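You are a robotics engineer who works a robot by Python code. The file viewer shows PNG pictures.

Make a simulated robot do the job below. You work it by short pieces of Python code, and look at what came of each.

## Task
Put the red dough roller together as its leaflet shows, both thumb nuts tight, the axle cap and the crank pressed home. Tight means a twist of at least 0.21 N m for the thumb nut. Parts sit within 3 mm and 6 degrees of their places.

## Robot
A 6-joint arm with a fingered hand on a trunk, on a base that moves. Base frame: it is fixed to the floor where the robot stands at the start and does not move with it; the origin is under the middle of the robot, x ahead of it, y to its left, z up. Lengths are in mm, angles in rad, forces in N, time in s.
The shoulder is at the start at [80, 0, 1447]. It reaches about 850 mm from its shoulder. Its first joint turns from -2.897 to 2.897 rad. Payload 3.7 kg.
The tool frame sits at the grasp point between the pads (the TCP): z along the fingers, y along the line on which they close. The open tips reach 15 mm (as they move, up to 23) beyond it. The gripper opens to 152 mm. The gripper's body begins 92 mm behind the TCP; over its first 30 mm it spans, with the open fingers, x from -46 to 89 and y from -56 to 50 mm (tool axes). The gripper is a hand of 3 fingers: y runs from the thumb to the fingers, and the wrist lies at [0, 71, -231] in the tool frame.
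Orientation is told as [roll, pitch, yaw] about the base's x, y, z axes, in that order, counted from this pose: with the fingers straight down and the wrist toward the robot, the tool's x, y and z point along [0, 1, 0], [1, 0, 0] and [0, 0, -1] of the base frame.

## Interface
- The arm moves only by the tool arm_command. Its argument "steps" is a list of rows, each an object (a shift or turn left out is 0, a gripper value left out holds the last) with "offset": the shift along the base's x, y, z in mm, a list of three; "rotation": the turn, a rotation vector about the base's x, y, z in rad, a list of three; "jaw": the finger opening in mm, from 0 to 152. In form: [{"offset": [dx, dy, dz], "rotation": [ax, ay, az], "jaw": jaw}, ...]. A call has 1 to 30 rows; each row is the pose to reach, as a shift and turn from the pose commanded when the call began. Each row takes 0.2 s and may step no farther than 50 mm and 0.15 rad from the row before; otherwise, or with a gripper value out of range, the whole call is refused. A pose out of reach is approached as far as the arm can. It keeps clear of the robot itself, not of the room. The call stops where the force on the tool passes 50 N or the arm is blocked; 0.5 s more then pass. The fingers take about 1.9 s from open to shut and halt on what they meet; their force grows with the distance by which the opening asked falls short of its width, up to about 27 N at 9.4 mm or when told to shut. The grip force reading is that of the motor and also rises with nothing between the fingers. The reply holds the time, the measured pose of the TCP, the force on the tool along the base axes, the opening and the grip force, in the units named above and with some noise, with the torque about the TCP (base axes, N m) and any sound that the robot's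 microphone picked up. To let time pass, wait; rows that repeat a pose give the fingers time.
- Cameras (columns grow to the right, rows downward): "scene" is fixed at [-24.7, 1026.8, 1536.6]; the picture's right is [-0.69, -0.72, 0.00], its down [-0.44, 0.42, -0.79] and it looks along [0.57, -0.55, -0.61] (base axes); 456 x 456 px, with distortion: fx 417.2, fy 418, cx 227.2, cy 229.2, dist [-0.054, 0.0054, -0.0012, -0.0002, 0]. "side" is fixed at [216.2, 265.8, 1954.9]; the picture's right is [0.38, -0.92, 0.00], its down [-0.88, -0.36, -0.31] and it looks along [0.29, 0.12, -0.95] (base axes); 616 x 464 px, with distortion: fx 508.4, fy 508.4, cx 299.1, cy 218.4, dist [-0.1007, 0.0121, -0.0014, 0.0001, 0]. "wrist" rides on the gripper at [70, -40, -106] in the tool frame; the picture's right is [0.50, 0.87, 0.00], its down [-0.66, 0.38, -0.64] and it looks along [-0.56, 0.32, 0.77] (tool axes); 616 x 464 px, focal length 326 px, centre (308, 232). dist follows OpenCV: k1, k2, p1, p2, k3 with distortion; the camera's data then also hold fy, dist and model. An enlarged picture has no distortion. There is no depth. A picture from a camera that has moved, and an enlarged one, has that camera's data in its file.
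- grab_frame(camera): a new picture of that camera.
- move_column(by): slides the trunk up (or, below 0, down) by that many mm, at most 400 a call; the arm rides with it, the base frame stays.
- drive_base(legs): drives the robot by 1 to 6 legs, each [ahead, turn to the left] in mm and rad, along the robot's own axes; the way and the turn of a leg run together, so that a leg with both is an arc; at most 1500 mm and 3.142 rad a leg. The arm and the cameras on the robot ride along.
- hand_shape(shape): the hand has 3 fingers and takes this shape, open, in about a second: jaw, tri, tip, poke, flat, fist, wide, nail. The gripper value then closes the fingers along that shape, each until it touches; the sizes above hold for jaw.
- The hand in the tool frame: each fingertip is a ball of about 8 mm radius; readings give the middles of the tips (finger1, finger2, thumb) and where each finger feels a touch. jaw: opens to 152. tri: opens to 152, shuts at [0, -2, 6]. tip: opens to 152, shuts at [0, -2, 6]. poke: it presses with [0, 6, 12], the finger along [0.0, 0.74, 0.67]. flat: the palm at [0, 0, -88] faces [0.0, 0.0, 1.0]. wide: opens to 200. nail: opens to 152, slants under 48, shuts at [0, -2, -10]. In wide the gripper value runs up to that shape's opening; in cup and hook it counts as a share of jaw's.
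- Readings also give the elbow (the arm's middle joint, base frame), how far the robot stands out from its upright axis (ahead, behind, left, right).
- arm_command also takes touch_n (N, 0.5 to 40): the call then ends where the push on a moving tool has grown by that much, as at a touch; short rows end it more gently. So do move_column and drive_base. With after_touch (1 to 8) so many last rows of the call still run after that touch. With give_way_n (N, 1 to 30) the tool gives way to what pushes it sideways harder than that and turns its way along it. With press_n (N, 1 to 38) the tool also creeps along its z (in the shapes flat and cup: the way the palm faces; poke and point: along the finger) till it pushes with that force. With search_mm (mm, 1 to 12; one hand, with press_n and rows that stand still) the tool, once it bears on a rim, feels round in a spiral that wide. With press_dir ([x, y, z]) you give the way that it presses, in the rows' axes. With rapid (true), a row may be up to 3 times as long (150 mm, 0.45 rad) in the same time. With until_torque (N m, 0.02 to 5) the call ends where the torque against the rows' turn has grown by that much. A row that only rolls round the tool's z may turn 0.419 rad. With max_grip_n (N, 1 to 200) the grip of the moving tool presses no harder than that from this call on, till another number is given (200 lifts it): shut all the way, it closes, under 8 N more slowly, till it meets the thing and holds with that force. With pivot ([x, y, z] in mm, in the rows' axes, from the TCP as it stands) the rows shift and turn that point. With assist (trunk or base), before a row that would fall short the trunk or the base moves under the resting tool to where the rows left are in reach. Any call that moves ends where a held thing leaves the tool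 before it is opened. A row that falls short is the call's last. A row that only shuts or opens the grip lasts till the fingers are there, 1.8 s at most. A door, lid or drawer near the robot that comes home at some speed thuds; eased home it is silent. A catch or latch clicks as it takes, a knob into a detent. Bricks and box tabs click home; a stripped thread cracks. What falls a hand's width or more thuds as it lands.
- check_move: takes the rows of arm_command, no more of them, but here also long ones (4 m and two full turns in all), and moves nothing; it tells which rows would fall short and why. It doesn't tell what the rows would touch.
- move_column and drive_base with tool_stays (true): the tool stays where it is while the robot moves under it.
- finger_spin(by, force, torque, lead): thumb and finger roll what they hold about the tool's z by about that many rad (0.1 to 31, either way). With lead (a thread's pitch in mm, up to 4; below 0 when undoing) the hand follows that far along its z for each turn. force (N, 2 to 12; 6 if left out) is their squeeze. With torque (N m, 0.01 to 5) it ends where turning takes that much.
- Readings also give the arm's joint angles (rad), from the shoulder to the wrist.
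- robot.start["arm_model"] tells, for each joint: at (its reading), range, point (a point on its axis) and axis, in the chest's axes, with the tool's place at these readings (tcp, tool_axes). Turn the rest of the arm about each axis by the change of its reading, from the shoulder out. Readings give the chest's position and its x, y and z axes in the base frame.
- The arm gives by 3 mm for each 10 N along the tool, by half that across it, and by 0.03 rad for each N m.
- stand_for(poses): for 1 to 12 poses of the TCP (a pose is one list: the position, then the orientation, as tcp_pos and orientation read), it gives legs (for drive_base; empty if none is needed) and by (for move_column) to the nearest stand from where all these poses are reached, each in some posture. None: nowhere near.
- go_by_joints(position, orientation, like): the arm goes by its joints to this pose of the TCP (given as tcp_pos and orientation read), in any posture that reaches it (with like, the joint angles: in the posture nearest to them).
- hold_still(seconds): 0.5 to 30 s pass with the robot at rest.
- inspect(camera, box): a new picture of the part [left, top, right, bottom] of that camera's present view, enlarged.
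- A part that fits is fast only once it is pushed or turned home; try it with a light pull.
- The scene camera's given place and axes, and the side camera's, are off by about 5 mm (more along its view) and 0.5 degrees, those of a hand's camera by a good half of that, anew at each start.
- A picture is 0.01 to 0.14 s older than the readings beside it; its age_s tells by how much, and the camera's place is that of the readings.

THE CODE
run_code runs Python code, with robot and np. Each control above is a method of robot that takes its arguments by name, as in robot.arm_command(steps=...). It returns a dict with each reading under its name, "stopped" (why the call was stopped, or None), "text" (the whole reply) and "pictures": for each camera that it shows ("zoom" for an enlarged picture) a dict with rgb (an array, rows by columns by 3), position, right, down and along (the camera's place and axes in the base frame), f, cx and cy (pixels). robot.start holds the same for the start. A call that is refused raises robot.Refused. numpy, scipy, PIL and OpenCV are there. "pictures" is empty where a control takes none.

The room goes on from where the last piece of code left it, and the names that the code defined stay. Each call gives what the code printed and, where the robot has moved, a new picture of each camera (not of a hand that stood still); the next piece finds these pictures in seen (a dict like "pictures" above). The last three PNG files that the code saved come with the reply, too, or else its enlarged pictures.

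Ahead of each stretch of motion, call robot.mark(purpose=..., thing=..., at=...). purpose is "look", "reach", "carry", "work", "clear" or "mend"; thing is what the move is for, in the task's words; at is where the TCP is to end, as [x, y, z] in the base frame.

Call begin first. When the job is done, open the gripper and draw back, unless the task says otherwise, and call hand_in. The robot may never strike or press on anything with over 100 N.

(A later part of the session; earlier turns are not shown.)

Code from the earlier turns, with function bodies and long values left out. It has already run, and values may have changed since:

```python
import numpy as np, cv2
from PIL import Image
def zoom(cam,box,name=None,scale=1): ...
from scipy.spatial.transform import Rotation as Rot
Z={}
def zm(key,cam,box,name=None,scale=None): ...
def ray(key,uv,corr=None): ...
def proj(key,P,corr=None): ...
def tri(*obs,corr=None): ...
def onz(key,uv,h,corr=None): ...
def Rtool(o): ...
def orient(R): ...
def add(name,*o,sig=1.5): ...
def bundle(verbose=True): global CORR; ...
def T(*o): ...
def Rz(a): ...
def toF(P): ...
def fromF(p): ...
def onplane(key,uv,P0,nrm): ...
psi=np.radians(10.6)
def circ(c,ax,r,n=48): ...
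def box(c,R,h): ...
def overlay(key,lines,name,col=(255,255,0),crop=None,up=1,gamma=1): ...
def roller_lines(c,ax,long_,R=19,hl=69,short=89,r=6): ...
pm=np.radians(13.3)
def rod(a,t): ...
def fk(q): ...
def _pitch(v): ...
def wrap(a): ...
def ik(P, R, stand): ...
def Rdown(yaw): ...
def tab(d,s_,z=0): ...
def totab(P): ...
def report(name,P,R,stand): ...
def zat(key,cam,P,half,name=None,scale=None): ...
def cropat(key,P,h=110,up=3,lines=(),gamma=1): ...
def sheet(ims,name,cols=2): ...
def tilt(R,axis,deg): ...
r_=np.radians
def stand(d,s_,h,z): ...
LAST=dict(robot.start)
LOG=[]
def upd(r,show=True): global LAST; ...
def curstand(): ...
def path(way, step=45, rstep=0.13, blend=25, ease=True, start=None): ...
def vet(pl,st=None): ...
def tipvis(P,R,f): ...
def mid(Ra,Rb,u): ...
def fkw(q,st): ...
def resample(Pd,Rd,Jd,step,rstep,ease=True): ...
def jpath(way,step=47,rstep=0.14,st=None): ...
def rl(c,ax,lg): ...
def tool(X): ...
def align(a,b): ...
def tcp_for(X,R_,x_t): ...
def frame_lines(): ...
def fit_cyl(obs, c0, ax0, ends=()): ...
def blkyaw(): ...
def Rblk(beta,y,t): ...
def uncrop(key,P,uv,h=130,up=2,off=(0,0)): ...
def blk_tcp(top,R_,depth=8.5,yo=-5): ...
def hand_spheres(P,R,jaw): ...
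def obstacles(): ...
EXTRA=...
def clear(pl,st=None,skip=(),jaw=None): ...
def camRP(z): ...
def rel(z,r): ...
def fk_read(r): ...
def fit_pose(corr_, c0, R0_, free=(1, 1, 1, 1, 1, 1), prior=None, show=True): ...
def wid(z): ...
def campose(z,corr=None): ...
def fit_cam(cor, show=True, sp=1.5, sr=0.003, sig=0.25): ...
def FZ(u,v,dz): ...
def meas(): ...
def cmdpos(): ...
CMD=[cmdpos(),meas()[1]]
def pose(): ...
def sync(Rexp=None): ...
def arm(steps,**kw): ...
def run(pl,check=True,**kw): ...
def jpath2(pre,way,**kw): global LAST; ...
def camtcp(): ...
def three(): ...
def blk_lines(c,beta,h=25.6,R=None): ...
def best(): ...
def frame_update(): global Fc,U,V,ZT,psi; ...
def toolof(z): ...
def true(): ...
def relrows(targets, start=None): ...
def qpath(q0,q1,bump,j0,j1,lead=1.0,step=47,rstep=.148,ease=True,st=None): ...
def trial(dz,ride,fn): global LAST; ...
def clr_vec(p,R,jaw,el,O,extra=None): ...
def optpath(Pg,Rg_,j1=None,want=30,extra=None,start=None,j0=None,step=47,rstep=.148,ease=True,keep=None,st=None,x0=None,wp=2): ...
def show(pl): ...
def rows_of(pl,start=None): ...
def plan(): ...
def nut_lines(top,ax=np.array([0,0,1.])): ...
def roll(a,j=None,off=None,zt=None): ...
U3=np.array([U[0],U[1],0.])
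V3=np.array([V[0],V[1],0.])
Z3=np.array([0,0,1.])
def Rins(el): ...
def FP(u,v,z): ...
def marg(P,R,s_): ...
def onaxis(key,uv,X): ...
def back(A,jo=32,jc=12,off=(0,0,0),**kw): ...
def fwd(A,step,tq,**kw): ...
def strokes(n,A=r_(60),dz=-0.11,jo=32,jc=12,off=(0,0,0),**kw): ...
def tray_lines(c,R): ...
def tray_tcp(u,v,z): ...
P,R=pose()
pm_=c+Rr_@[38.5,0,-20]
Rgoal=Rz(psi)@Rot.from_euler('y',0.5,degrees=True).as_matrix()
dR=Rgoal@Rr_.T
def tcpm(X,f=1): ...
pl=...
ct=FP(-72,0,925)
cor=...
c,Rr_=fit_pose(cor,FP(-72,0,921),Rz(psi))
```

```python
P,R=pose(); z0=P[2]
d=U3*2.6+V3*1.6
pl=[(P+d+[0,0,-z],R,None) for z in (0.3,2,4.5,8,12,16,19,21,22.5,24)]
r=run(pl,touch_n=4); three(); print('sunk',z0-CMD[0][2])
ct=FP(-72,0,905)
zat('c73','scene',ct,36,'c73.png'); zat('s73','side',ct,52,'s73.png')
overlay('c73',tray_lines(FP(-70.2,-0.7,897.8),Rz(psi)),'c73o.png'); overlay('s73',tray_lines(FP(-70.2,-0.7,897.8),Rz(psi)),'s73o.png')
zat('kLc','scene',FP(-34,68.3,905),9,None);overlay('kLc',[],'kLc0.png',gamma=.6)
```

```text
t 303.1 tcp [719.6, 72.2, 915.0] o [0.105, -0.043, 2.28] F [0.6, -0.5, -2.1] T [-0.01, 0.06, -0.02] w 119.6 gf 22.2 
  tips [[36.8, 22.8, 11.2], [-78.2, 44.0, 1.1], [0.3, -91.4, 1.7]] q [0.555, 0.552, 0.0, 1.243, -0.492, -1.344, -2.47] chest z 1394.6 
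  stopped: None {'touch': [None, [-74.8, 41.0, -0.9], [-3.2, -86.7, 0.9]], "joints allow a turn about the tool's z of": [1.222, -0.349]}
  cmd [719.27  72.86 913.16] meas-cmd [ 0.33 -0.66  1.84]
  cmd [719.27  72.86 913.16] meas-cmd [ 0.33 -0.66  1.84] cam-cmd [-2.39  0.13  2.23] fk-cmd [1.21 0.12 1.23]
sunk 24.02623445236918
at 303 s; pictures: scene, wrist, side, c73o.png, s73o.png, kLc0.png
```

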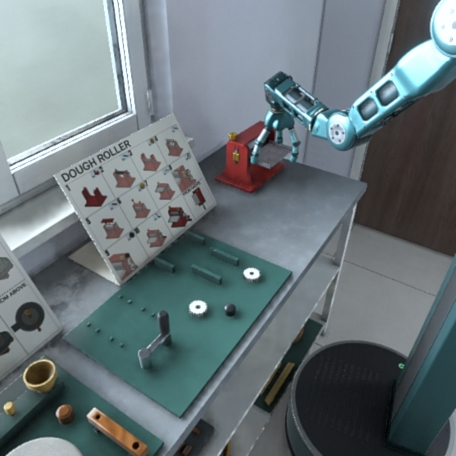

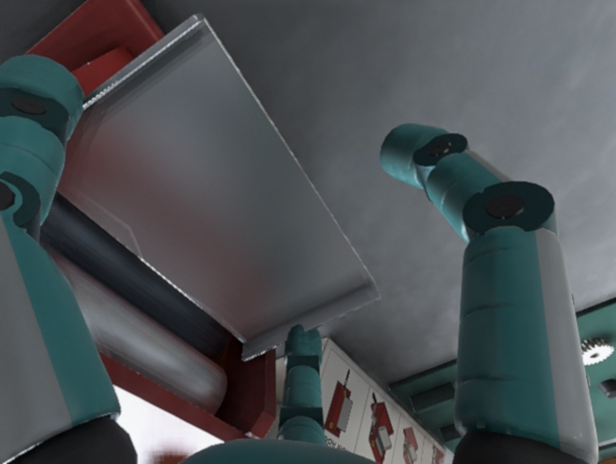

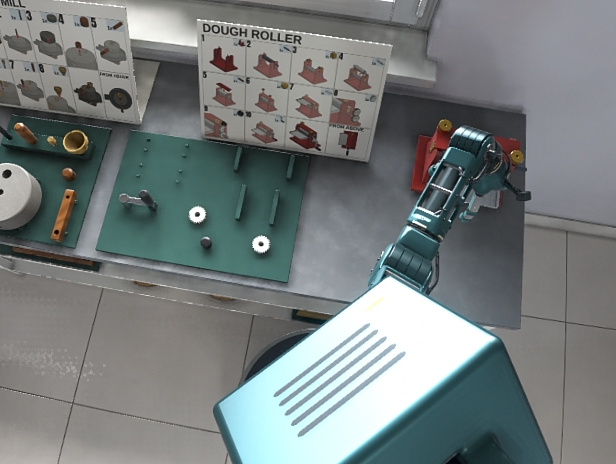

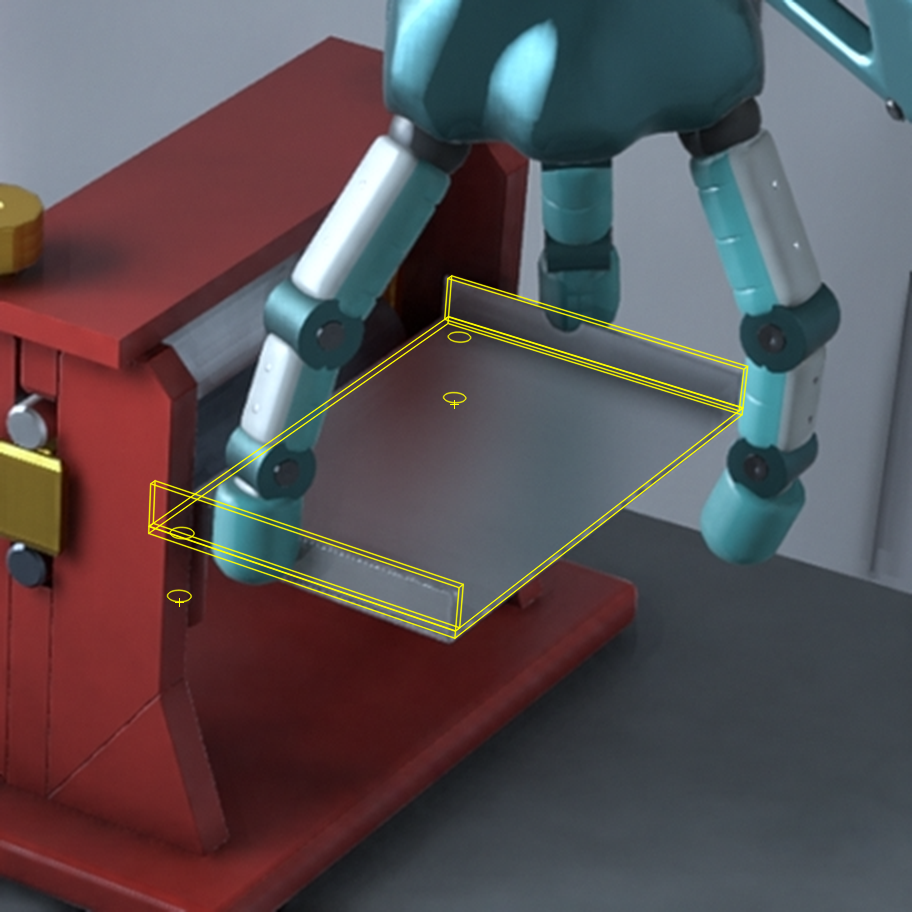

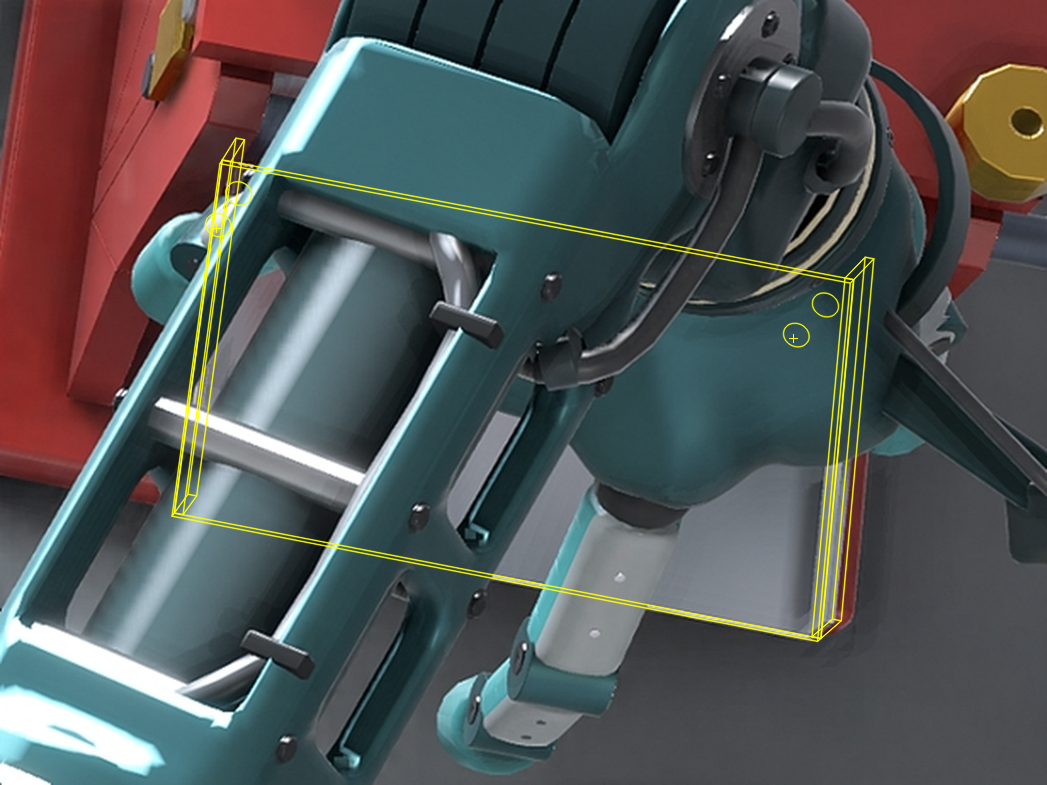

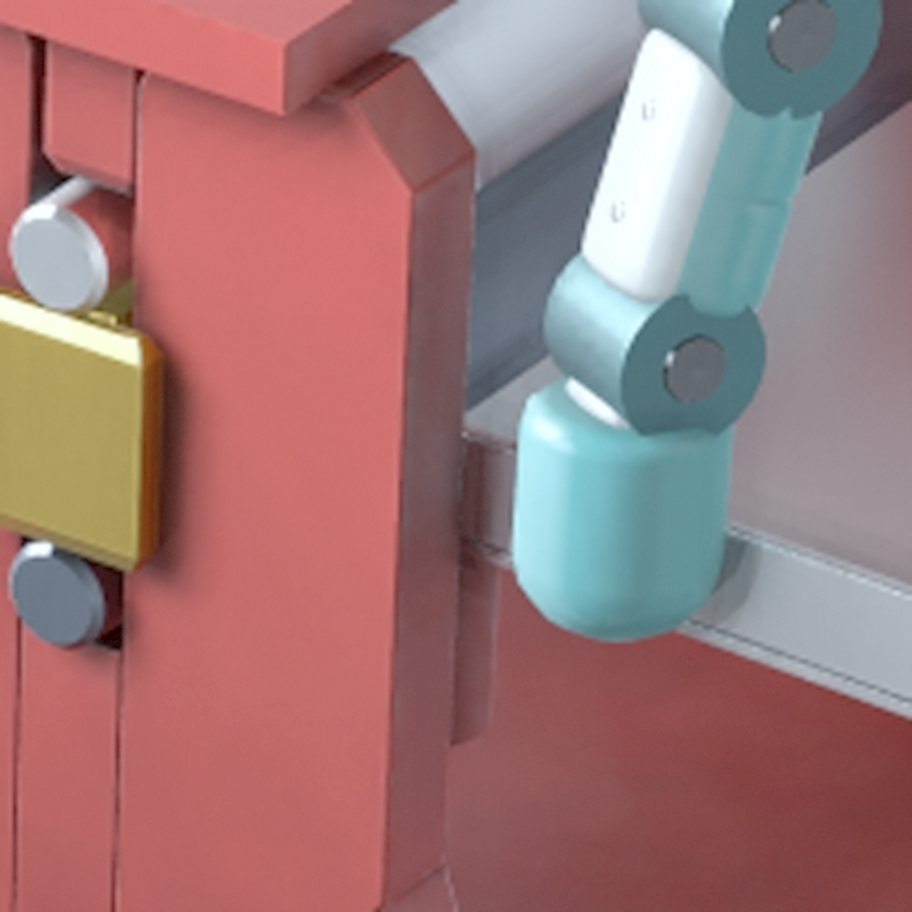

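```python
pv=None
for l in LOG:
    k=l['robot x, y, heading']
    if pv and np.abs(np.array(k)-pv[0]).max()>0.05: print(pv,k,l['time_s'])
    pv=(k,l['time_s'])
print(LAST['robot x, y, heading'],totab(np.r_[LAST['robot x, y, heading'][:2],0]),totab(LAST['chest position']),np.degrees(LAST['robot x, y, heading'][2]-pm))
g1=np.array([473.7,630.1,823.6]);g2=np.array([465.9,462.8,823.6]);cp_=np.array([420.1,581.5,827.5]);hb=np.array([436.4,799.3,850])
def bestyaw(X,s_):
    out=[]
    for y in range(-180,180,6):
        m,D,b=marg(X,Rdown(r_(y)),s_)
        if b is not None and b[0][5]<0 and D<596: out.append((round(min(m,(603-D)/60),2),y,round(D)))
    return max(out) if out else None
for sb in (-150,-175,-200):
  for h in (-30,-10,10):
    for zc in (950,1000,1050,1100):
      s_=stand(-273,sb,h,zc)
      ms=[marg(FP(0,v,z),Rins(30),s_) for v,z in ((-92,887),(-180,887),(-92,926),(-135,926))]
      print(sb,h,zc,'ins m%.2f D%.0f elbow z %s'%(min(m[0] for m in ms),max(m[1] for m in ms),None if ms[0][2] is None else totab(ms[0][2][2]).round()),'g2',bestyaw(g2,s_),'cap@+60',bestyaw(cp_,stand(-273,sb,58,zc)))
```

```text
([157.0, 176.4, 0.842], 15.7) [157.0, 176.3, 0.843] 16.9
([157.0, 176.3, 0.843], 16.9) [157.0, 176.4, 0.842] 18.1
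([157.0, 176.4, 0.842], 52.5) [160.8, 177.1, 0.402] 54.3
([160.8, 177.1, 0.402], 68.4) [160.9, 177.1, 0.402] 70.5
([160.9, 177.1, 0.402], 73.2) [160.8, 177.1, 0.402] 77.7
([160.8, 177.1, 0.402], 118.3) [160.9, 177.1, 0.402] 119.8
([160.9, 177.1, 0.402], 119.8) [160.8, 177.1, 0.402] 120.7
([160.8, 177.1, 0.402], 183.6) [160.9, 177.1, 0.402] 185.9
([160.9, 177.1, 0.402], 185.9) [160.8, 177.1, 0.402] 188.3
([160.8, 177.1, 0.402], 191.5) [160.9, 177.1, 0.402] 193.0
([160.9, 177.1, 0.402], 193.0) [160.8, 177.1, 0.402] 195.2
([160.8, 177.1, 0.402], 276.8) [160.9, 177.1, 0.402] 281.5
([160.9, 177.1, 0.402], 281.5) [160.8, 177.1, 0.402] 281.9
[160.8, 177.1, 0.402] [-269.77  135.36    0.  ] [-271.71  133.66 1394.6 ] 9.732903364259094
-150 -30 950 ins m0.37 D576 elbow z [  72. -320.  794.] g2 (np.float64(0.28), -138, 561) cap@+60 (np.float64(0.34), -138, 582)
-150 -30 1000 ins m0.40 D581 elbow z [  61. -315.  820.] g2 (np.float64(0.32), -138, 554) cap@+60 (np.float64(0.39), -144, 580)
-150 -30 1050 ins m0.44 D590 elbow z [  50. -310.  853.] g2 (np.float64(0.38), -144, 556) cap@+60 (np.float64(0.43), -144, 577)
-150 -30 1100 ins m0.28 D603 elbow z [  44. -307.  893.] g2 (np.float64(0.47), -144, 558) cap@+60 (np.float64(0.43), -138, 574)
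-150 -10 950 ins m0.34 D583 elbow z [  76. -309.  797.] g2 (np.float64(0.17), -132, 530) cap@+60 (np.float64(0.34), -138, 582)
-150 -10 1000 ins m0.37 D588 elbow z [  65. -303.  824.] g2 (np.float64(0.21), -138, 527) cap@+60 (np.float64(0.39), -144, 580)
-150 -10 1050 ins m0.41 D597 elbow z [  55. -298.  857.] g2 (np.float64(0.29), -138, 524) cap@+60 (np.float64(0.43), -144, 577)
-150 -10 1100 ins m-9.00 D609 elbow z [  49. -295.  897.] g2 (np.float64(0.37), -144, 531) cap@+60 (np.float64(0.43), -138, 574)
-150 10 950 ins m0.33 D600 elbow z [  75. -297.  811.] g2 (np.float64(0.07), -132, 506) cap@+60 (np.float64(0.34), -138, 582)
-150 10 1000 ins m0.36 D605 elbow z [  66. -291.  838.] g2 (np.float64(0.14), -132, 498) cap@+60 (np.float64(0.39), -144, 580)
-150 10 1050 ins m-9.00 D613 elbow z [  58. -286.  873.] g2 (np.float64(0.21), -138, 499) cap@+60 (np.float64(0.43), -144, 577)
-150 10 1100 ins m-9.00 D625 elbow z [  54. -284.  915.] g2 (np.float64(0.3), -138, 501) cap@+60 (np.float64(0.43), -138, 574)
-175 -30 950 ins m0.38 D563 elbow z [  73. -332.  784.] g2 (np.float64(0.32), -138, 584) cap@+60 (np.float64(0.12), -120, 595)
-175 -30 1000 ins m0.41 D568 elbow z [  60. -326.  811.] g2 (np.float64(0.39), -138, 577) cap@+60 (np.float64(0.21), -126, 590)
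-175 -30 1050 ins m0.46 D577 elbow z [  49. -321.  843.] g2 (np.float64(0.41), -138, 574) cap@+60 (np.float64(0.24), -126, 588)
-175 -30 1100 ins m0.41 D590 elbow z [  40. -318.  882.] g2 (np.float64(0.45), -138, 576) cap@+60 (np.float64(0.23), -126, 589)
-175 -10 950 ins m0.35 D569 elbow z [  77. -320.  786.] g2 (np.float64(0.25), -138, 556) cap@+60 (np.float64(0.12), -120, 595)
-175 -10 1000 ins m0.38 D574 elbow z [  64. -314.  813.] g2 (np.float64(0.3), -138, 549) cap@+60 (np.float64(0.21), -126, 590)
-175 -10 1050 ins m0.42 D583 elbow z [  53. -309.  845.] g2 (np.float64(0.36), -138, 547) cap@+60 (np.float64(0.24), -126, 588)
-175 -10 1100 ins m0.35 D596 elbow z [  46. -305.  884.] g2 (np.float64(0.44), -144, 553) cap@+60 (np.float64(0.23), -126, 589)
-175 10 950 ins m0.34 D585 elbow z [  76. -308.  798.] g2 (np.float64(0.16), -132, 528) cap@+60 (np.float64(0.12), -120, 595)
-175 10 1000 ins m0.37 D590 elbow z [  65. -302.  825.] g2 (np.float64(0.21), -138, 524) cap@+60 (np.float64(0.21), -126, 590)
-175 10 1050 ins m0.40 D598 elbow z [  56. -297.  858.] g2 (np.float64(0.28), -138, 521) cap@+60 (np.float64(0.24), -126, 588)
-175 10 1100 ins m-9.00 D611 elbow z [  50. -294.  898.] g2 (np.float64(0.36), -144, 528) cap@+60 (np.float64(0.23), -126, 589)
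-200 -30 950 ins m0.39 D550 elbow z [  74. -343.  777.] g2 (np.float64(0.12), -120, 596) cap@+60 None
-200 -30 1000 ins m0.43 D555 elbow z [  60. -337.  803.] g2 (np.float64(0.19), -126, 592) cap@+60 None
-200 -30 1050 ins m0.47 D564 elbow z [  47. -333.  835.] g2 (np.float64(0.23), -126, 589) cap@+60 None
-200 -30 1100 ins m0.50 D578 elbow z [  37. -329.  873.] g2 (np.float64(0.2), -126, 591) cap@+60 None
-200 -10 950 ins m0.36 D556 elbow z [  78. -331.  778.] g2 (np.float64(0.36), -138, 579) cap@+60 None
-200 -10 1000 ins m0.39 D560 elbow z [  64. -325.  804.] g2 (np.float64(0.39), -138, 572) cap@+60 None
-200 -10 1050 ins m0.44 D569 elbow z [  52. -320.  836.] g2 (np.float64(0.45), -144, 574) cap@+60 None
-200 -10 1100 ins m0.46 D583 elbow z [  42. -316.  874.] g2 (np.float64(0.45), -138, 571) cap@+60 None
-200 10 950 ins m0.34 D571 elbow z [  77. -319.  787.] g2 (np.float64(0.24), -138, 554) cap@+60 None
-200 10 1000 ins m0.38 D575 elbow z [  65. -313.  814.] g2 (np.float64(0.29), -138, 547) cap@+60 None
-200 10 1050 ins m0.42 D584 elbow z [  54. -308.  846.] g2 (np.float64(0.35), -138, 544) cap@+60 None
-200 10 1100 ins m0.34 D597 elbow z [  46. -304.  885.] g2 (np.float64(0.43), -144, 551) cap@+60 None
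at 303 s; pictures: none, as the robot has not moved
```

```python
so=np.array([l['stands out'] for l in LOG]); print(so.min(0)); 
for l in LOG[:8]: print(l['time_s'],l['stands out'],l['robot x, y, heading'],l['chest position'],l['stopped'])
print(robot.start.keys()); print(robot.start.get('text','')[:1500])
zm('b1','scene',[230,200,456,456],'b1.png'); Image.fromarray(robot.start['pictures']['side']['rgb']).resize((1047,789),Image.LANCZOS).save('b2.png');Image.fromarray(robot.start['pictures']['scene']['rgb']).resize((912,912),Image.LANCZOS).save('b3.png')
```

```text
[448. 268. 304. 304.]
4.6 [648.0, 268.0, 304.0, 304.0] [157.0, 176.4, 0.842] [157.7, 174.6, 1446.5] None
9.7 [793.0, 268.0, 304.0, 304.0] [157.0, 176.4, 0.842] [157.9, 175.1, 1446.5] None
12.6 [794.0, 268.0, 304.0, 304.0] [157.0, 176.4, 0.842] [158.2, 175.0, 1263.2] None
13.3 [789.0, 268.0, 304.0, 304.0] [157.0, 176.4, 0.842] [158.1, 175.0, 1263.2] None
14.0 [790.0, 268.0, 304.0, 304.0] [157.0, 176.4, 0.842] [158.5, 175.3, 1263.2] None
14.6 [791.0, 268.0, 304.0, 304.0] [157.0, 176.4, 0.842] [158.5, 175.3, 1263.1] None
15.7 [792.0, 268.0, 304.0, 304.0] [157.0, 176.4, 0.842] [158.9, 175.4, 1263.1] None
16.9 [789.0, 268.0, 304.0, 304.0] [157.0, 176.3, 0.843] [158.1, 175.2, 1263.1] None
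dict_keys(['stopped', 'text', 'time_s', 'tcp_pos', 'orientation', 'contact_force', 'wrist_torque', 'gripper_width', 'grip_force', 'shape', 'fingertips', 'joint angles', 'elbow', 'trunk travel left (down, up)', 'robot x, y, heading', 'stands out', 'chest position', 'chest axes', 'pictures', 'arm_model'])
time_s: 0.0
tcp_pos: [520.1, -124.9, 922.7]
orientation: [0.0, 0.001, -0.001]
contact_force: [0.8, -0.1, -0.1]
wrist_torque: [0.02, -0.02, 0.01]
gripper_width: 152.0
grip_force: 0.0
shape: jaw
fingertips: [[73.4, 42.4, 6.1], [-73.1, 42.6, 5.3], [0.7, -83.6, 6.1]]
joint angles: [0.239, 0.855, 0.0, 0.476, -0.169, -2.011, -0.258]
elbow: [353.9, -69.3, 1248.0]
trunk travel left (down, up): [-807.0, 33.0]
robot x, y, heading: [1.8, 0.1, -0.006]
stands out: [648.0, 268.0, 304.0, 304.0]
chest position: [-0.4, -0.5, 1446.2]
chest axes: [[1.0, 0.0, 0.0], [0.0, 1.0, 0.0], [0.0, 0.0, 1.0]]
at 303 s; pictures: b1.png, b2.png, b3.png
```

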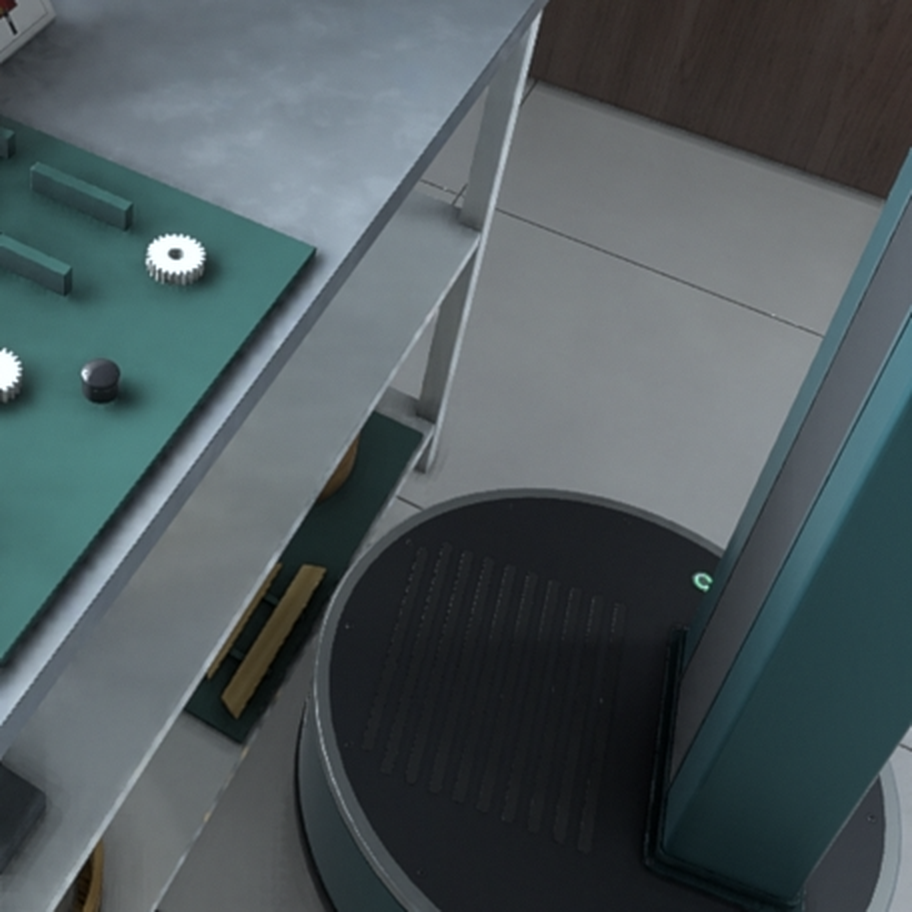

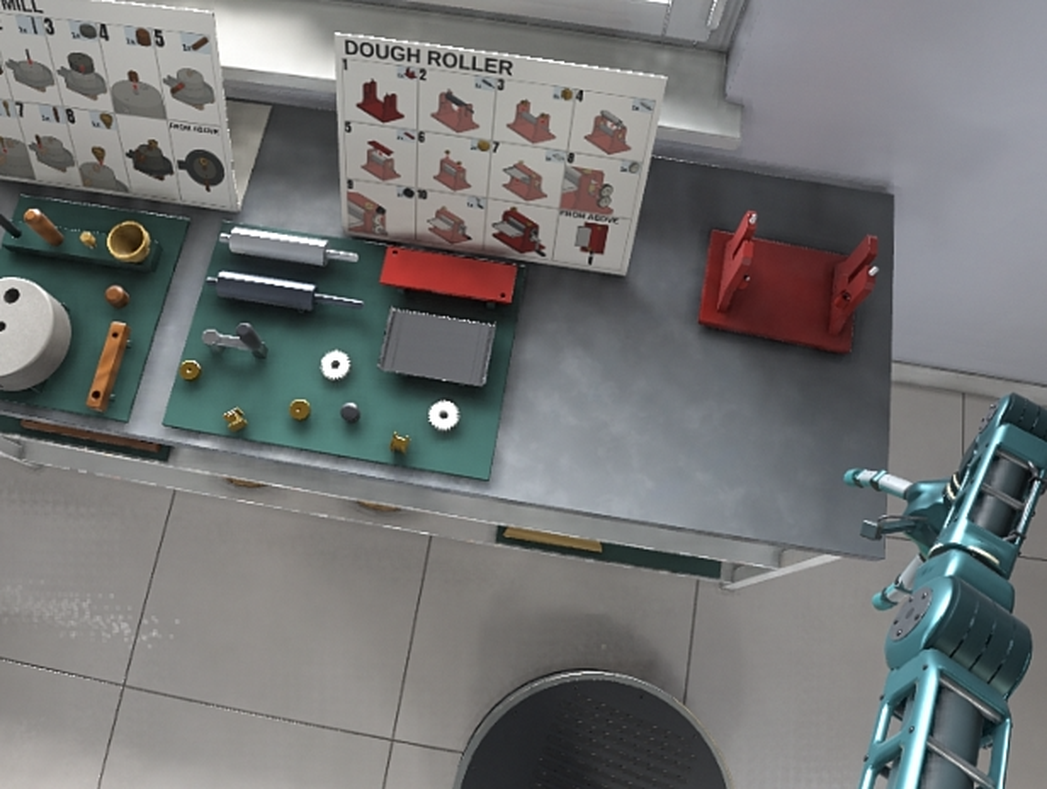

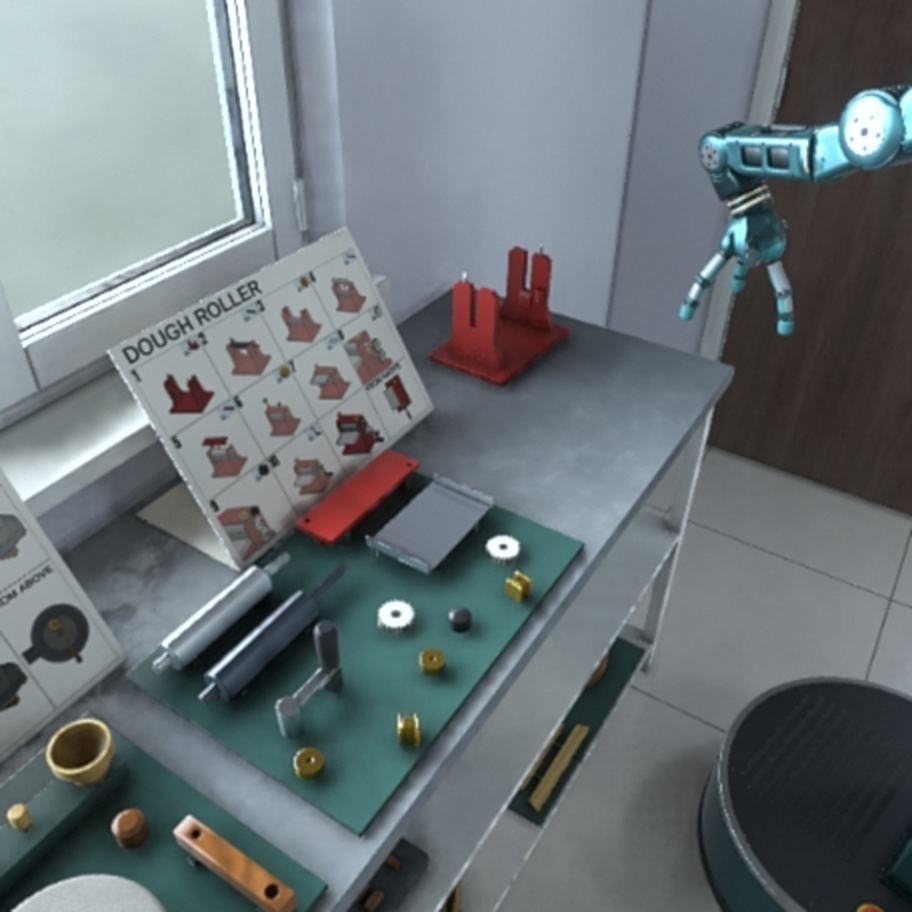

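```python
Bc=np.r_[LAST['robot x, y, heading'][:2],0.]
zm('bb','scene',[256,300,456,456],None); 
L=[circ(Bc+[0,0,z],Z3,rr) for rr,z in ((268,30),(304,30),(268,300))]
overlay('bb',L,'bb.png',gamma=.6)
Z['b0']=dict(robot.start['pictures']['scene']); Z['b0'].update(cam='scene',sx=2,sy=2,big=np.array(Image.fromarray(robot.start['pictures']['scene']['rgb']).resize((912,912),Image.LANCZOS)))
L=[circ(np.array([1.8,0,z]),Z3,rr) for rr,z in ((268,30),(304,30),(268,300))]
overlay('b0',L,'b0.png',gamma=.6,crop=(600,600,912,912),up=3)
print(totab(onz('b1',(428,470),0)),totab(onz('b1',(540,82),0)),totab(onz('b1',(880,197),0)))
```

```text
[  14.83 -250.17   -0.  ] [  178.51 -1158.76     0.  ] [ -385.84 -1162.57     0.  ]
at 303 s; pictures: bb.png, b0.png
```

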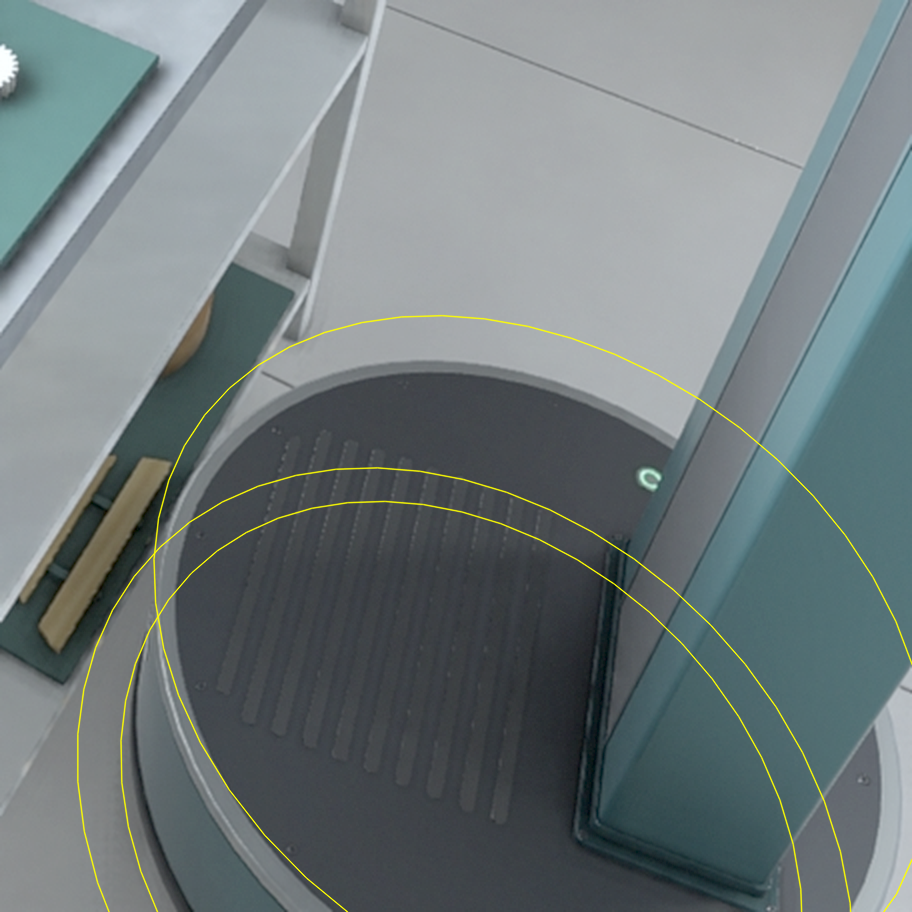

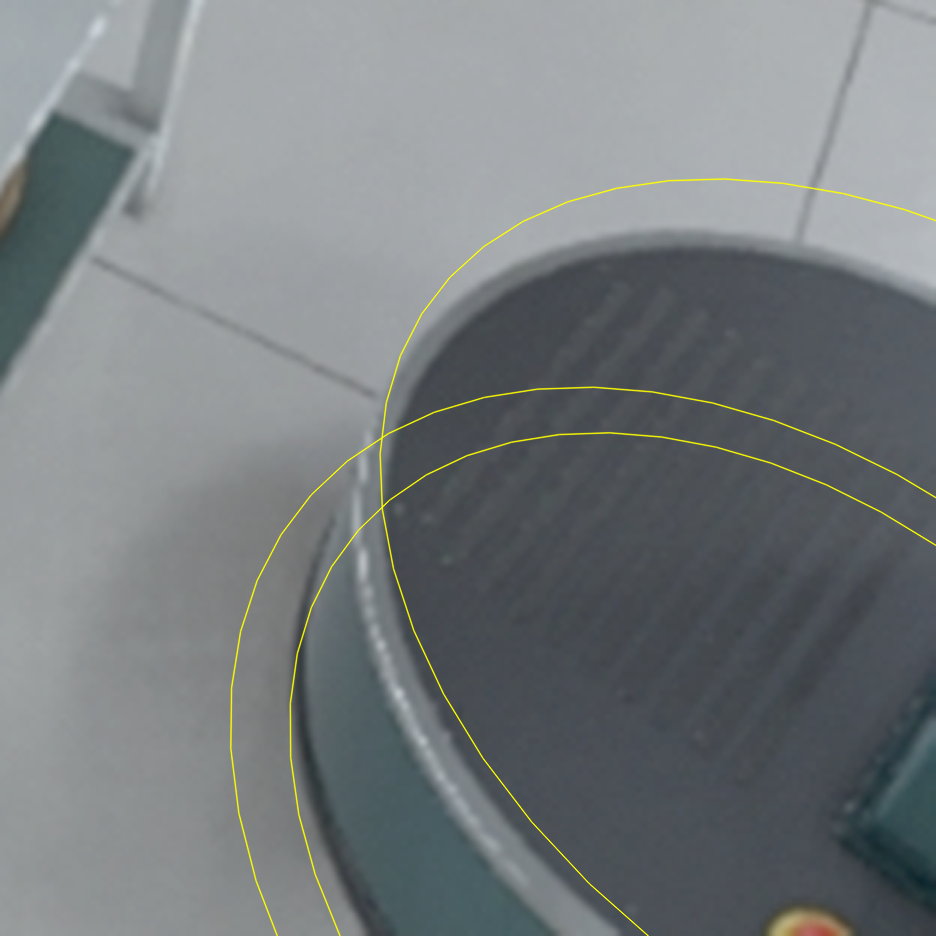

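```python
zat('g1s','side',g1,17,'g1s.png'); zat('g2s','side',g2,17,'g2s.png'); zat('g1c','scene',g1,17,'g1c.png'); zat('g2c','scene',g2,17,None)
for sb,h,zc in ((-205,-10,1100),(-225,-10,1100),(-225,-25,1100),(-205,-10,1060)):
    s_=stand(-275,sb,h,zc); print(sb,h,zc,'g2',bestyaw(g2,s_))
    for el in (-30,-15,0,30,60,75,90):
        ms=[marg(FP(0,v,887),Rins(el),s_) for v in (-107,-170)]
        print('   el',el,'m%.2f D%.0f'%(min(m[0] for m in ms),max(m[1] for m in ms)),None if ms[0][2] is None else (np.round(ms[0][2][0],2),totab(ms[0][2][2]).round()))
```

```text
-205 -10 1100 g2 (np.float64(0.44), -138, 577)
   el -30 m0.32 D603 (array([ 0.25,  0.76,  0.86,  1.9 , -1.32,  2.68]), array([  40., -326.,  876.]))
   el -15 m-0.03 D590 (array([ 0.25,  0.72,  0.99,  1.7 , -1.26,  3.03]), array([  33., -324.,  867.]))
   el 0 m-0.04 D581 (array([ 0.26,  0.72,  1.07,  1.5 , -1.27, -2.92]), array([  31., -324.,  866.]))
   el 30 m0.49 D577 (array([ 0.25,  0.77,  1.1 ,  1.18, -1.44, -2.36]), array([  43., -327.,  879.]))
   el 60 m0.31 D592 (array([ 0.23,  0.88,  0.97,  0.99, -1.7 , -1.96]), array([  66., -332.,  910.]))
   el 75 m0.19 D605 (array([ 0.22,  0.96,  0.83,  0.93, -1.81, -1.82]), array([  80., -334.,  933.]))
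   el 90 m-9.00 D621 (array([ 0.21,  1.07,  0.6 ,  0.87, -1.9 , -1.72]), array([  97., -338.,  967.]))
-225 -10 1100 g2 (np.float64(0.26), -126, 587)
   el -30 m0.29 D594 (array([ 0.21,  0.72,  0.93,  1.89, -1.28,  2.71]), array([  36., -334.,  866.]))
   el -15 m-0.06 D581 (array([ 0.22,  0.69,  1.05,  1.69, -1.22,  3.06]), array([  29., -332.,  859.]))
   el 0 m0.01 D572 (array([ 0.22,  0.69,  1.13,  1.48, -1.23, -2.88]), array([  28., -333.,  858.]))
   el 30 m0.52 D568 (array([ 0.21,  0.74,  1.16,  1.17, -1.42, -2.32]), array([  40., -336.,  871.]))
   el 60 m0.30 D583 (array([ 0.2 ,  0.85,  1.03,  0.99, -1.69, -1.92]), array([  64., -341.,  901.]))
   el 75 m0.20 D596 (array([ 0.19,  0.92,  0.91,  0.93, -1.81, -1.76]), array([  78., -343.,  922.]))
   el 90 m-9.00 D612 (array([ 0.18,  1.02,  0.71,  0.88, -1.91, -1.65]), array([  94., -345.,  951.]))
-225 -25 1100 g2 None
   el -30 m0.30 D590 (array([-0.09,  0.71,  0.94,  1.89, -1.24,  2.7 ]), array([  32., -344.,  865.]))
   el -15 m-0.06 D578 (array([-0.08,  0.68,  1.06,  1.68, -1.18,  3.06]), array([  25., -343.,  858.]))
   el 0 m0.03 D568 (array([-0.08,  0.68,  1.14,  1.47, -1.19, -2.88]), array([  25., -343.,  857.]))
   el 30 m0.55 D564 (array([-0.09,  0.73,  1.17,  1.15, -1.39, -2.3 ]), array([  37., -346.,  870.]))
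   el 60 m0.32 D580 (array([-0.1 ,  0.85,  1.04,  0.98, -1.66, -1.89]), array([  61., -350.,  900.]))
   el 75 m0.22 D593 (array([-0.11,  0.92,  0.91,  0.93, -1.78, -1.74]), array([  75., -352.,  921.]))
   el 90 m-9.00 D609 (array([-0.12,  1.01,  0.72,  0.89, -1.88, -1.62]), array([  90., -355.,  949.]))
-205 -10 1060 g2 (np.float64(0.43), -138, 575)
   el -30 m0.17 D587 (array([ 0.25,  0.75,  1.01,  1.86, -1.28,  2.84]), array([  40., -325.,  835.]))
   el -15 m-0.10 D576 (array([ 0.25,  0.73,  1.11,  1.66, -1.24, -3.1 ]), array([  35., -325.,  830.]))
   el 0 m0.10 D568 (array([ 0.26,  0.74,  1.18,  1.46, -1.28, -2.78]), array([  36., -326.,  831.]))
   el 30 m0.47 D566 (array([ 0.25,  0.8 ,  1.19,  1.17, -1.49, -2.25]), array([  49., -330.,  848.]))
   el 60 m0.23 D583 (array([ 0.23,  0.91,  1.05,  1.01, -1.76, -1.87]), array([  72., -334.,  880.]))
   el 75 m0.12 D597 (array([ 0.22,  0.99,  0.92,  0.95, -1.88, -1.72]), array([  84., -336.,  901.]))
   el 90 m-9.00 D613 (array([ 0.21,  1.08,  0.73,  0.91, -1.98, -1.6 ]), array([  98., -338.,  930.]))
at 303 s; pictures: g1s.png, g2s.png, g1c.png
```

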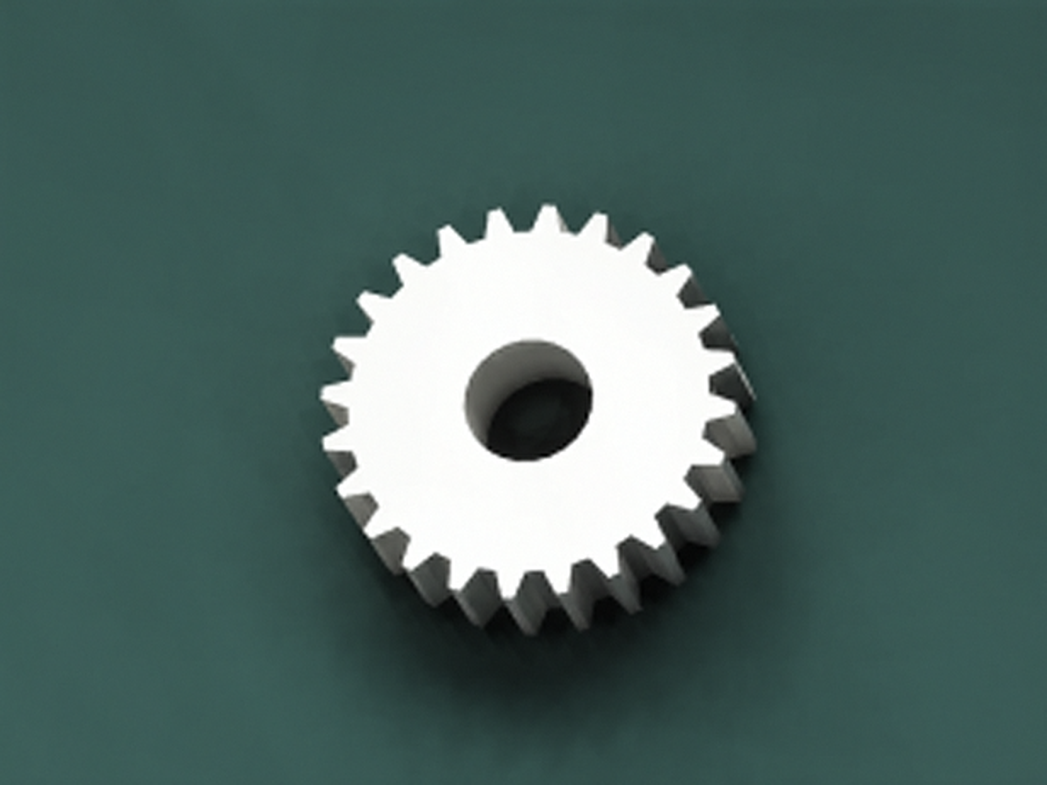

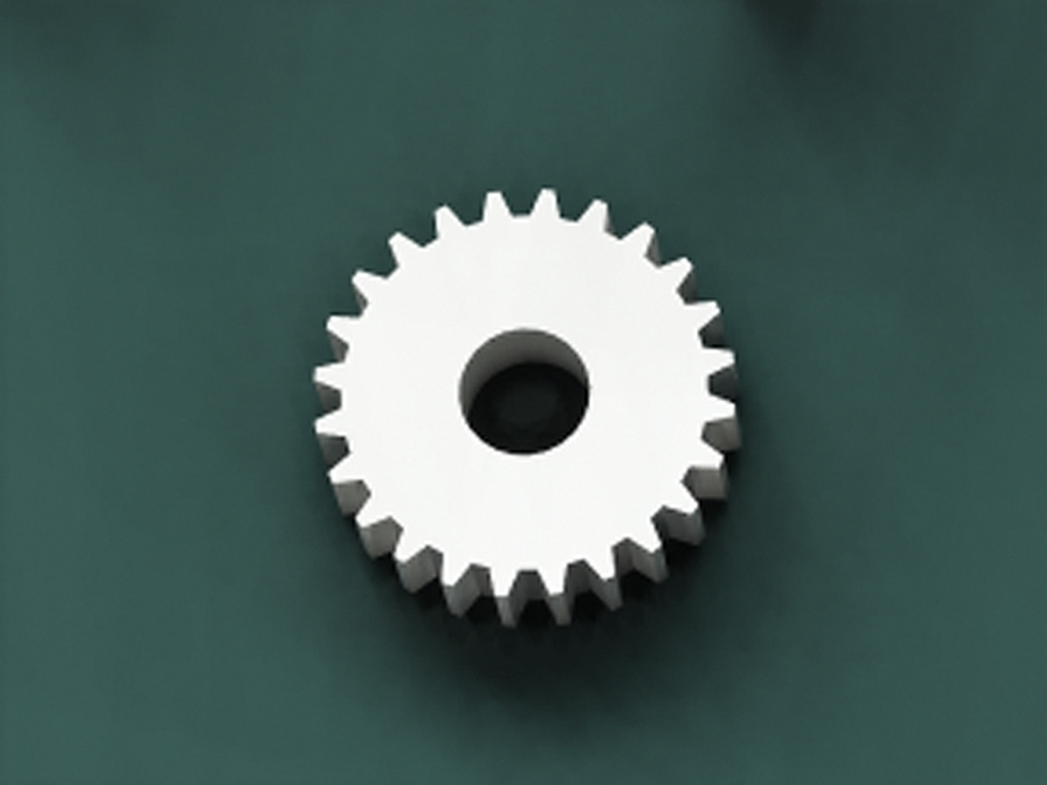

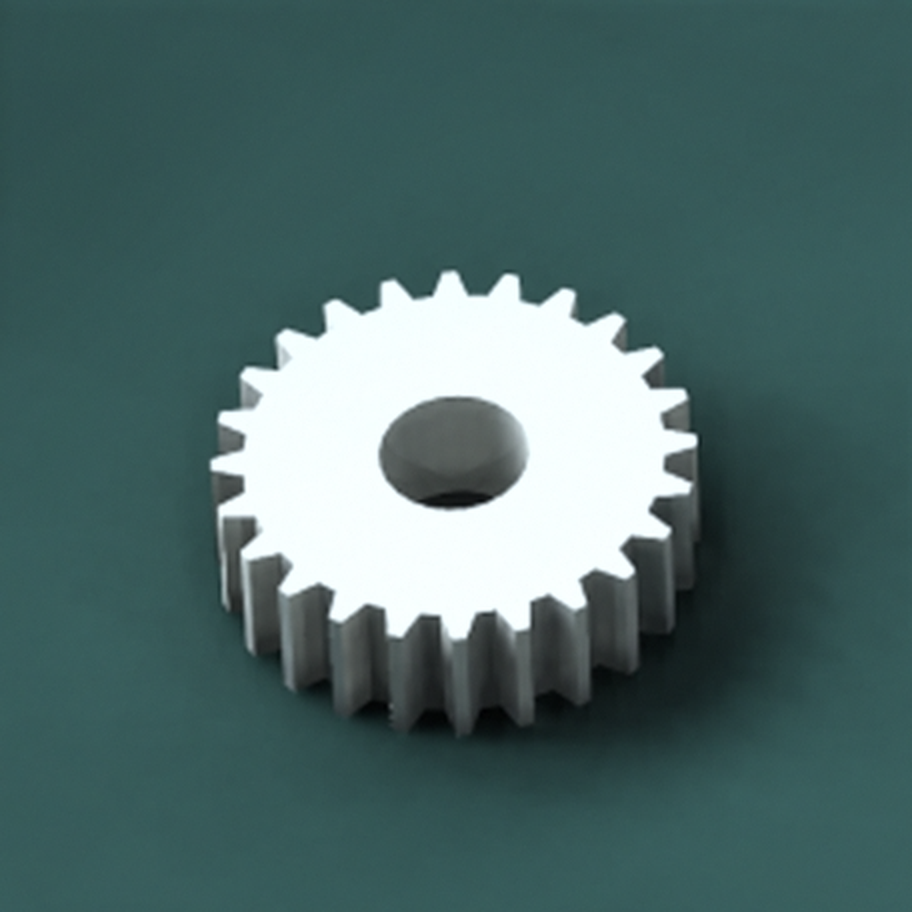

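```python
def gear_fit(key,z,c0):
    im=Z[key]['big'].astype(float).min(2); th=np.radians(np.arange(0,360,0.5))
    from scipy.ndimage import map_coordinates
    def samp(c,rr): 
        uv=proj(key,np.c_[c[0]+rr*np.cos(th),c[1]+rr*np.sin(th),np.full(len(th),z)]); return map_coordinates(im,[uv[:,1],uv[:,0]],order=1)
    s=samp(c0,19.6)>225; f=(s*np.exp(1j*24*th)).sum(); return np.degrees(np.angle(f))/24
g1,e=tri(('g1s',(529,400)),('g1c',(454,453))); print(g1,e)
g2=onz('g2s',(524.5,391.5),g1[2]); print(g2)
print('tip r',[np.linalg.norm(onz('g1s',p,g1[2])-g1).round(1) for p in ((550,205),(321,392),(510,597),(735,406))],'bore',np.linalg.norm(onz('g1s',(465,400),g1[2])-onz('g1s',(593,400),g1[2])))
ph1=gear_fit('g1s',g1[2],g1); ph2=gear_fit('g2s',g1[2],g2); print(ph1,ph2)
for y in (180,187,195,202): report(str(y),np.r_[g1[:2],827],Rdown(r_(y)),curstand())
```

```text
[473.55 629.98 823.13] [0.04, 0.04]
[465.53 462.44 823.13]
tip r [np.float64(20.4), np.float64(20.6), np.float64(20.5), np.float64(20.4)] bore 12.655626328769218
5.4565250441100615 2.4899034627366645
180 D=567 ('q', array([-0.79,  0.52,  0.97, -0.68, -1.26, -1.81]), 'm 0.75', 'el', array([ -79.,  310., 1115.])) flip m -0.30
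187 D=561 ('q', array([-0.78,  0.48,  1.03, -0.64, -1.2 , -1.94]), 'm 0.81', 'el', array([ -82.,  301., 1109.])) flip m -0.24
195 D=555 ('q', array([-0.76,  0.45,  1.08, -0.59, -1.13, -2.09]), 'm 0.88', 'el', array([ -86.,  293., 1103.])) flip m -0.17
202 D=550 ('q', array([-0.75,  0.43,  1.12, -0.54, -1.07, -2.23]), 'm 0.78', 'el', array([ -89.,  285., 1098.])) flip m -0.11
at 303 s; pictures: none, as the robot has not moved
```

```python
P,R=pose()
robot.mark(purpose='clear',thing='tray',at=list(P-U3*30+[0,0,42]))
r=run([(P,R,188)]+[(P-U3*a+[0,0,z],R,None) for a,z in ((3,8),(14,26),(30,42))])
EXTRA['tray']=(FP(-70.2,-0.7,905),Rz(psi),[45,74,8])
r=upd(robot.hand_shape(shape='tip')); sync(CMD[1])
zat('c74','scene',FP(-60,0,905),40,'c74.png'); overlay('c74',tray_lines(FP(-70.2,-0.7,897.8),Rz(psi)),'c74o.png')
Rg1=Rdown(r_(193)); Gg1=np.r_[g1[:2],826.8]
pl=optpath(Gg1+[0,0,32],Rg1,j1=58,want=30); show(pl)
```

```text
t 306.0 tcp [689.4, 68.8, 956.0] o [0.103, -0.039, 2.282] F [0.3, 0.8, 0.4] T [0.01, 0.04, -0.01] w 191.0 gf 0.2 
  tips [[88.0, 51.2, -5.6], [-93.1, 54.3, -8.2], [-0.3, -103.4, -5.8]] q [0.576, 0.487, 0.0, 1.522, -0.466, -1.522, -2.588] chest z 1394.6 
  stopped: None {"joints allow a turn about the tool's z of": [1.222, -0.349]}
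  cmd [689.9   66.98 955.53] meas-cmd [-0.5   1.82  0.47]
t 306.9 tcp [689.4, 68.9, 956.2] o [0.103, -0.039, 2.282] F [0.5, -0.3, -0.4] T [0.01, 0.0, -0.01] w 152.1 gf 0.1 
  tips [[73.9, 43.1, 6.1], [-73.6, 43.0, 5.6], [-0.4, -83.7, 6.3]] q [0.576, 0.489, 0.0, 1.518, -0.466, -1.522, -2.587] chest z 1394.6 
  stopped: None {}
rows 15 Dmax 537 joint margin 0.37 max dq 0.16 lowest elbow [-106.  182. 1065.]
clear {'gear1': (23, 14, 9), 'tray': (23, 0, 19)}
[[219. 215. 208. 201. 195. 190. 184. 177. 170. 164. 159. 156. 152. 145. 139.]
 [-72. -28.  15.  59. 101. 144. 187. 229. 273. 316. 360. 403. 445. 485. 504.]
 [959. 965. 966. 961. 952. 941. 930. 922. 917. 913. 908. 899. 885. 868. 859.]]
at 307 s; pictures: scene, wrist, side, c74.png, c74o.png
```

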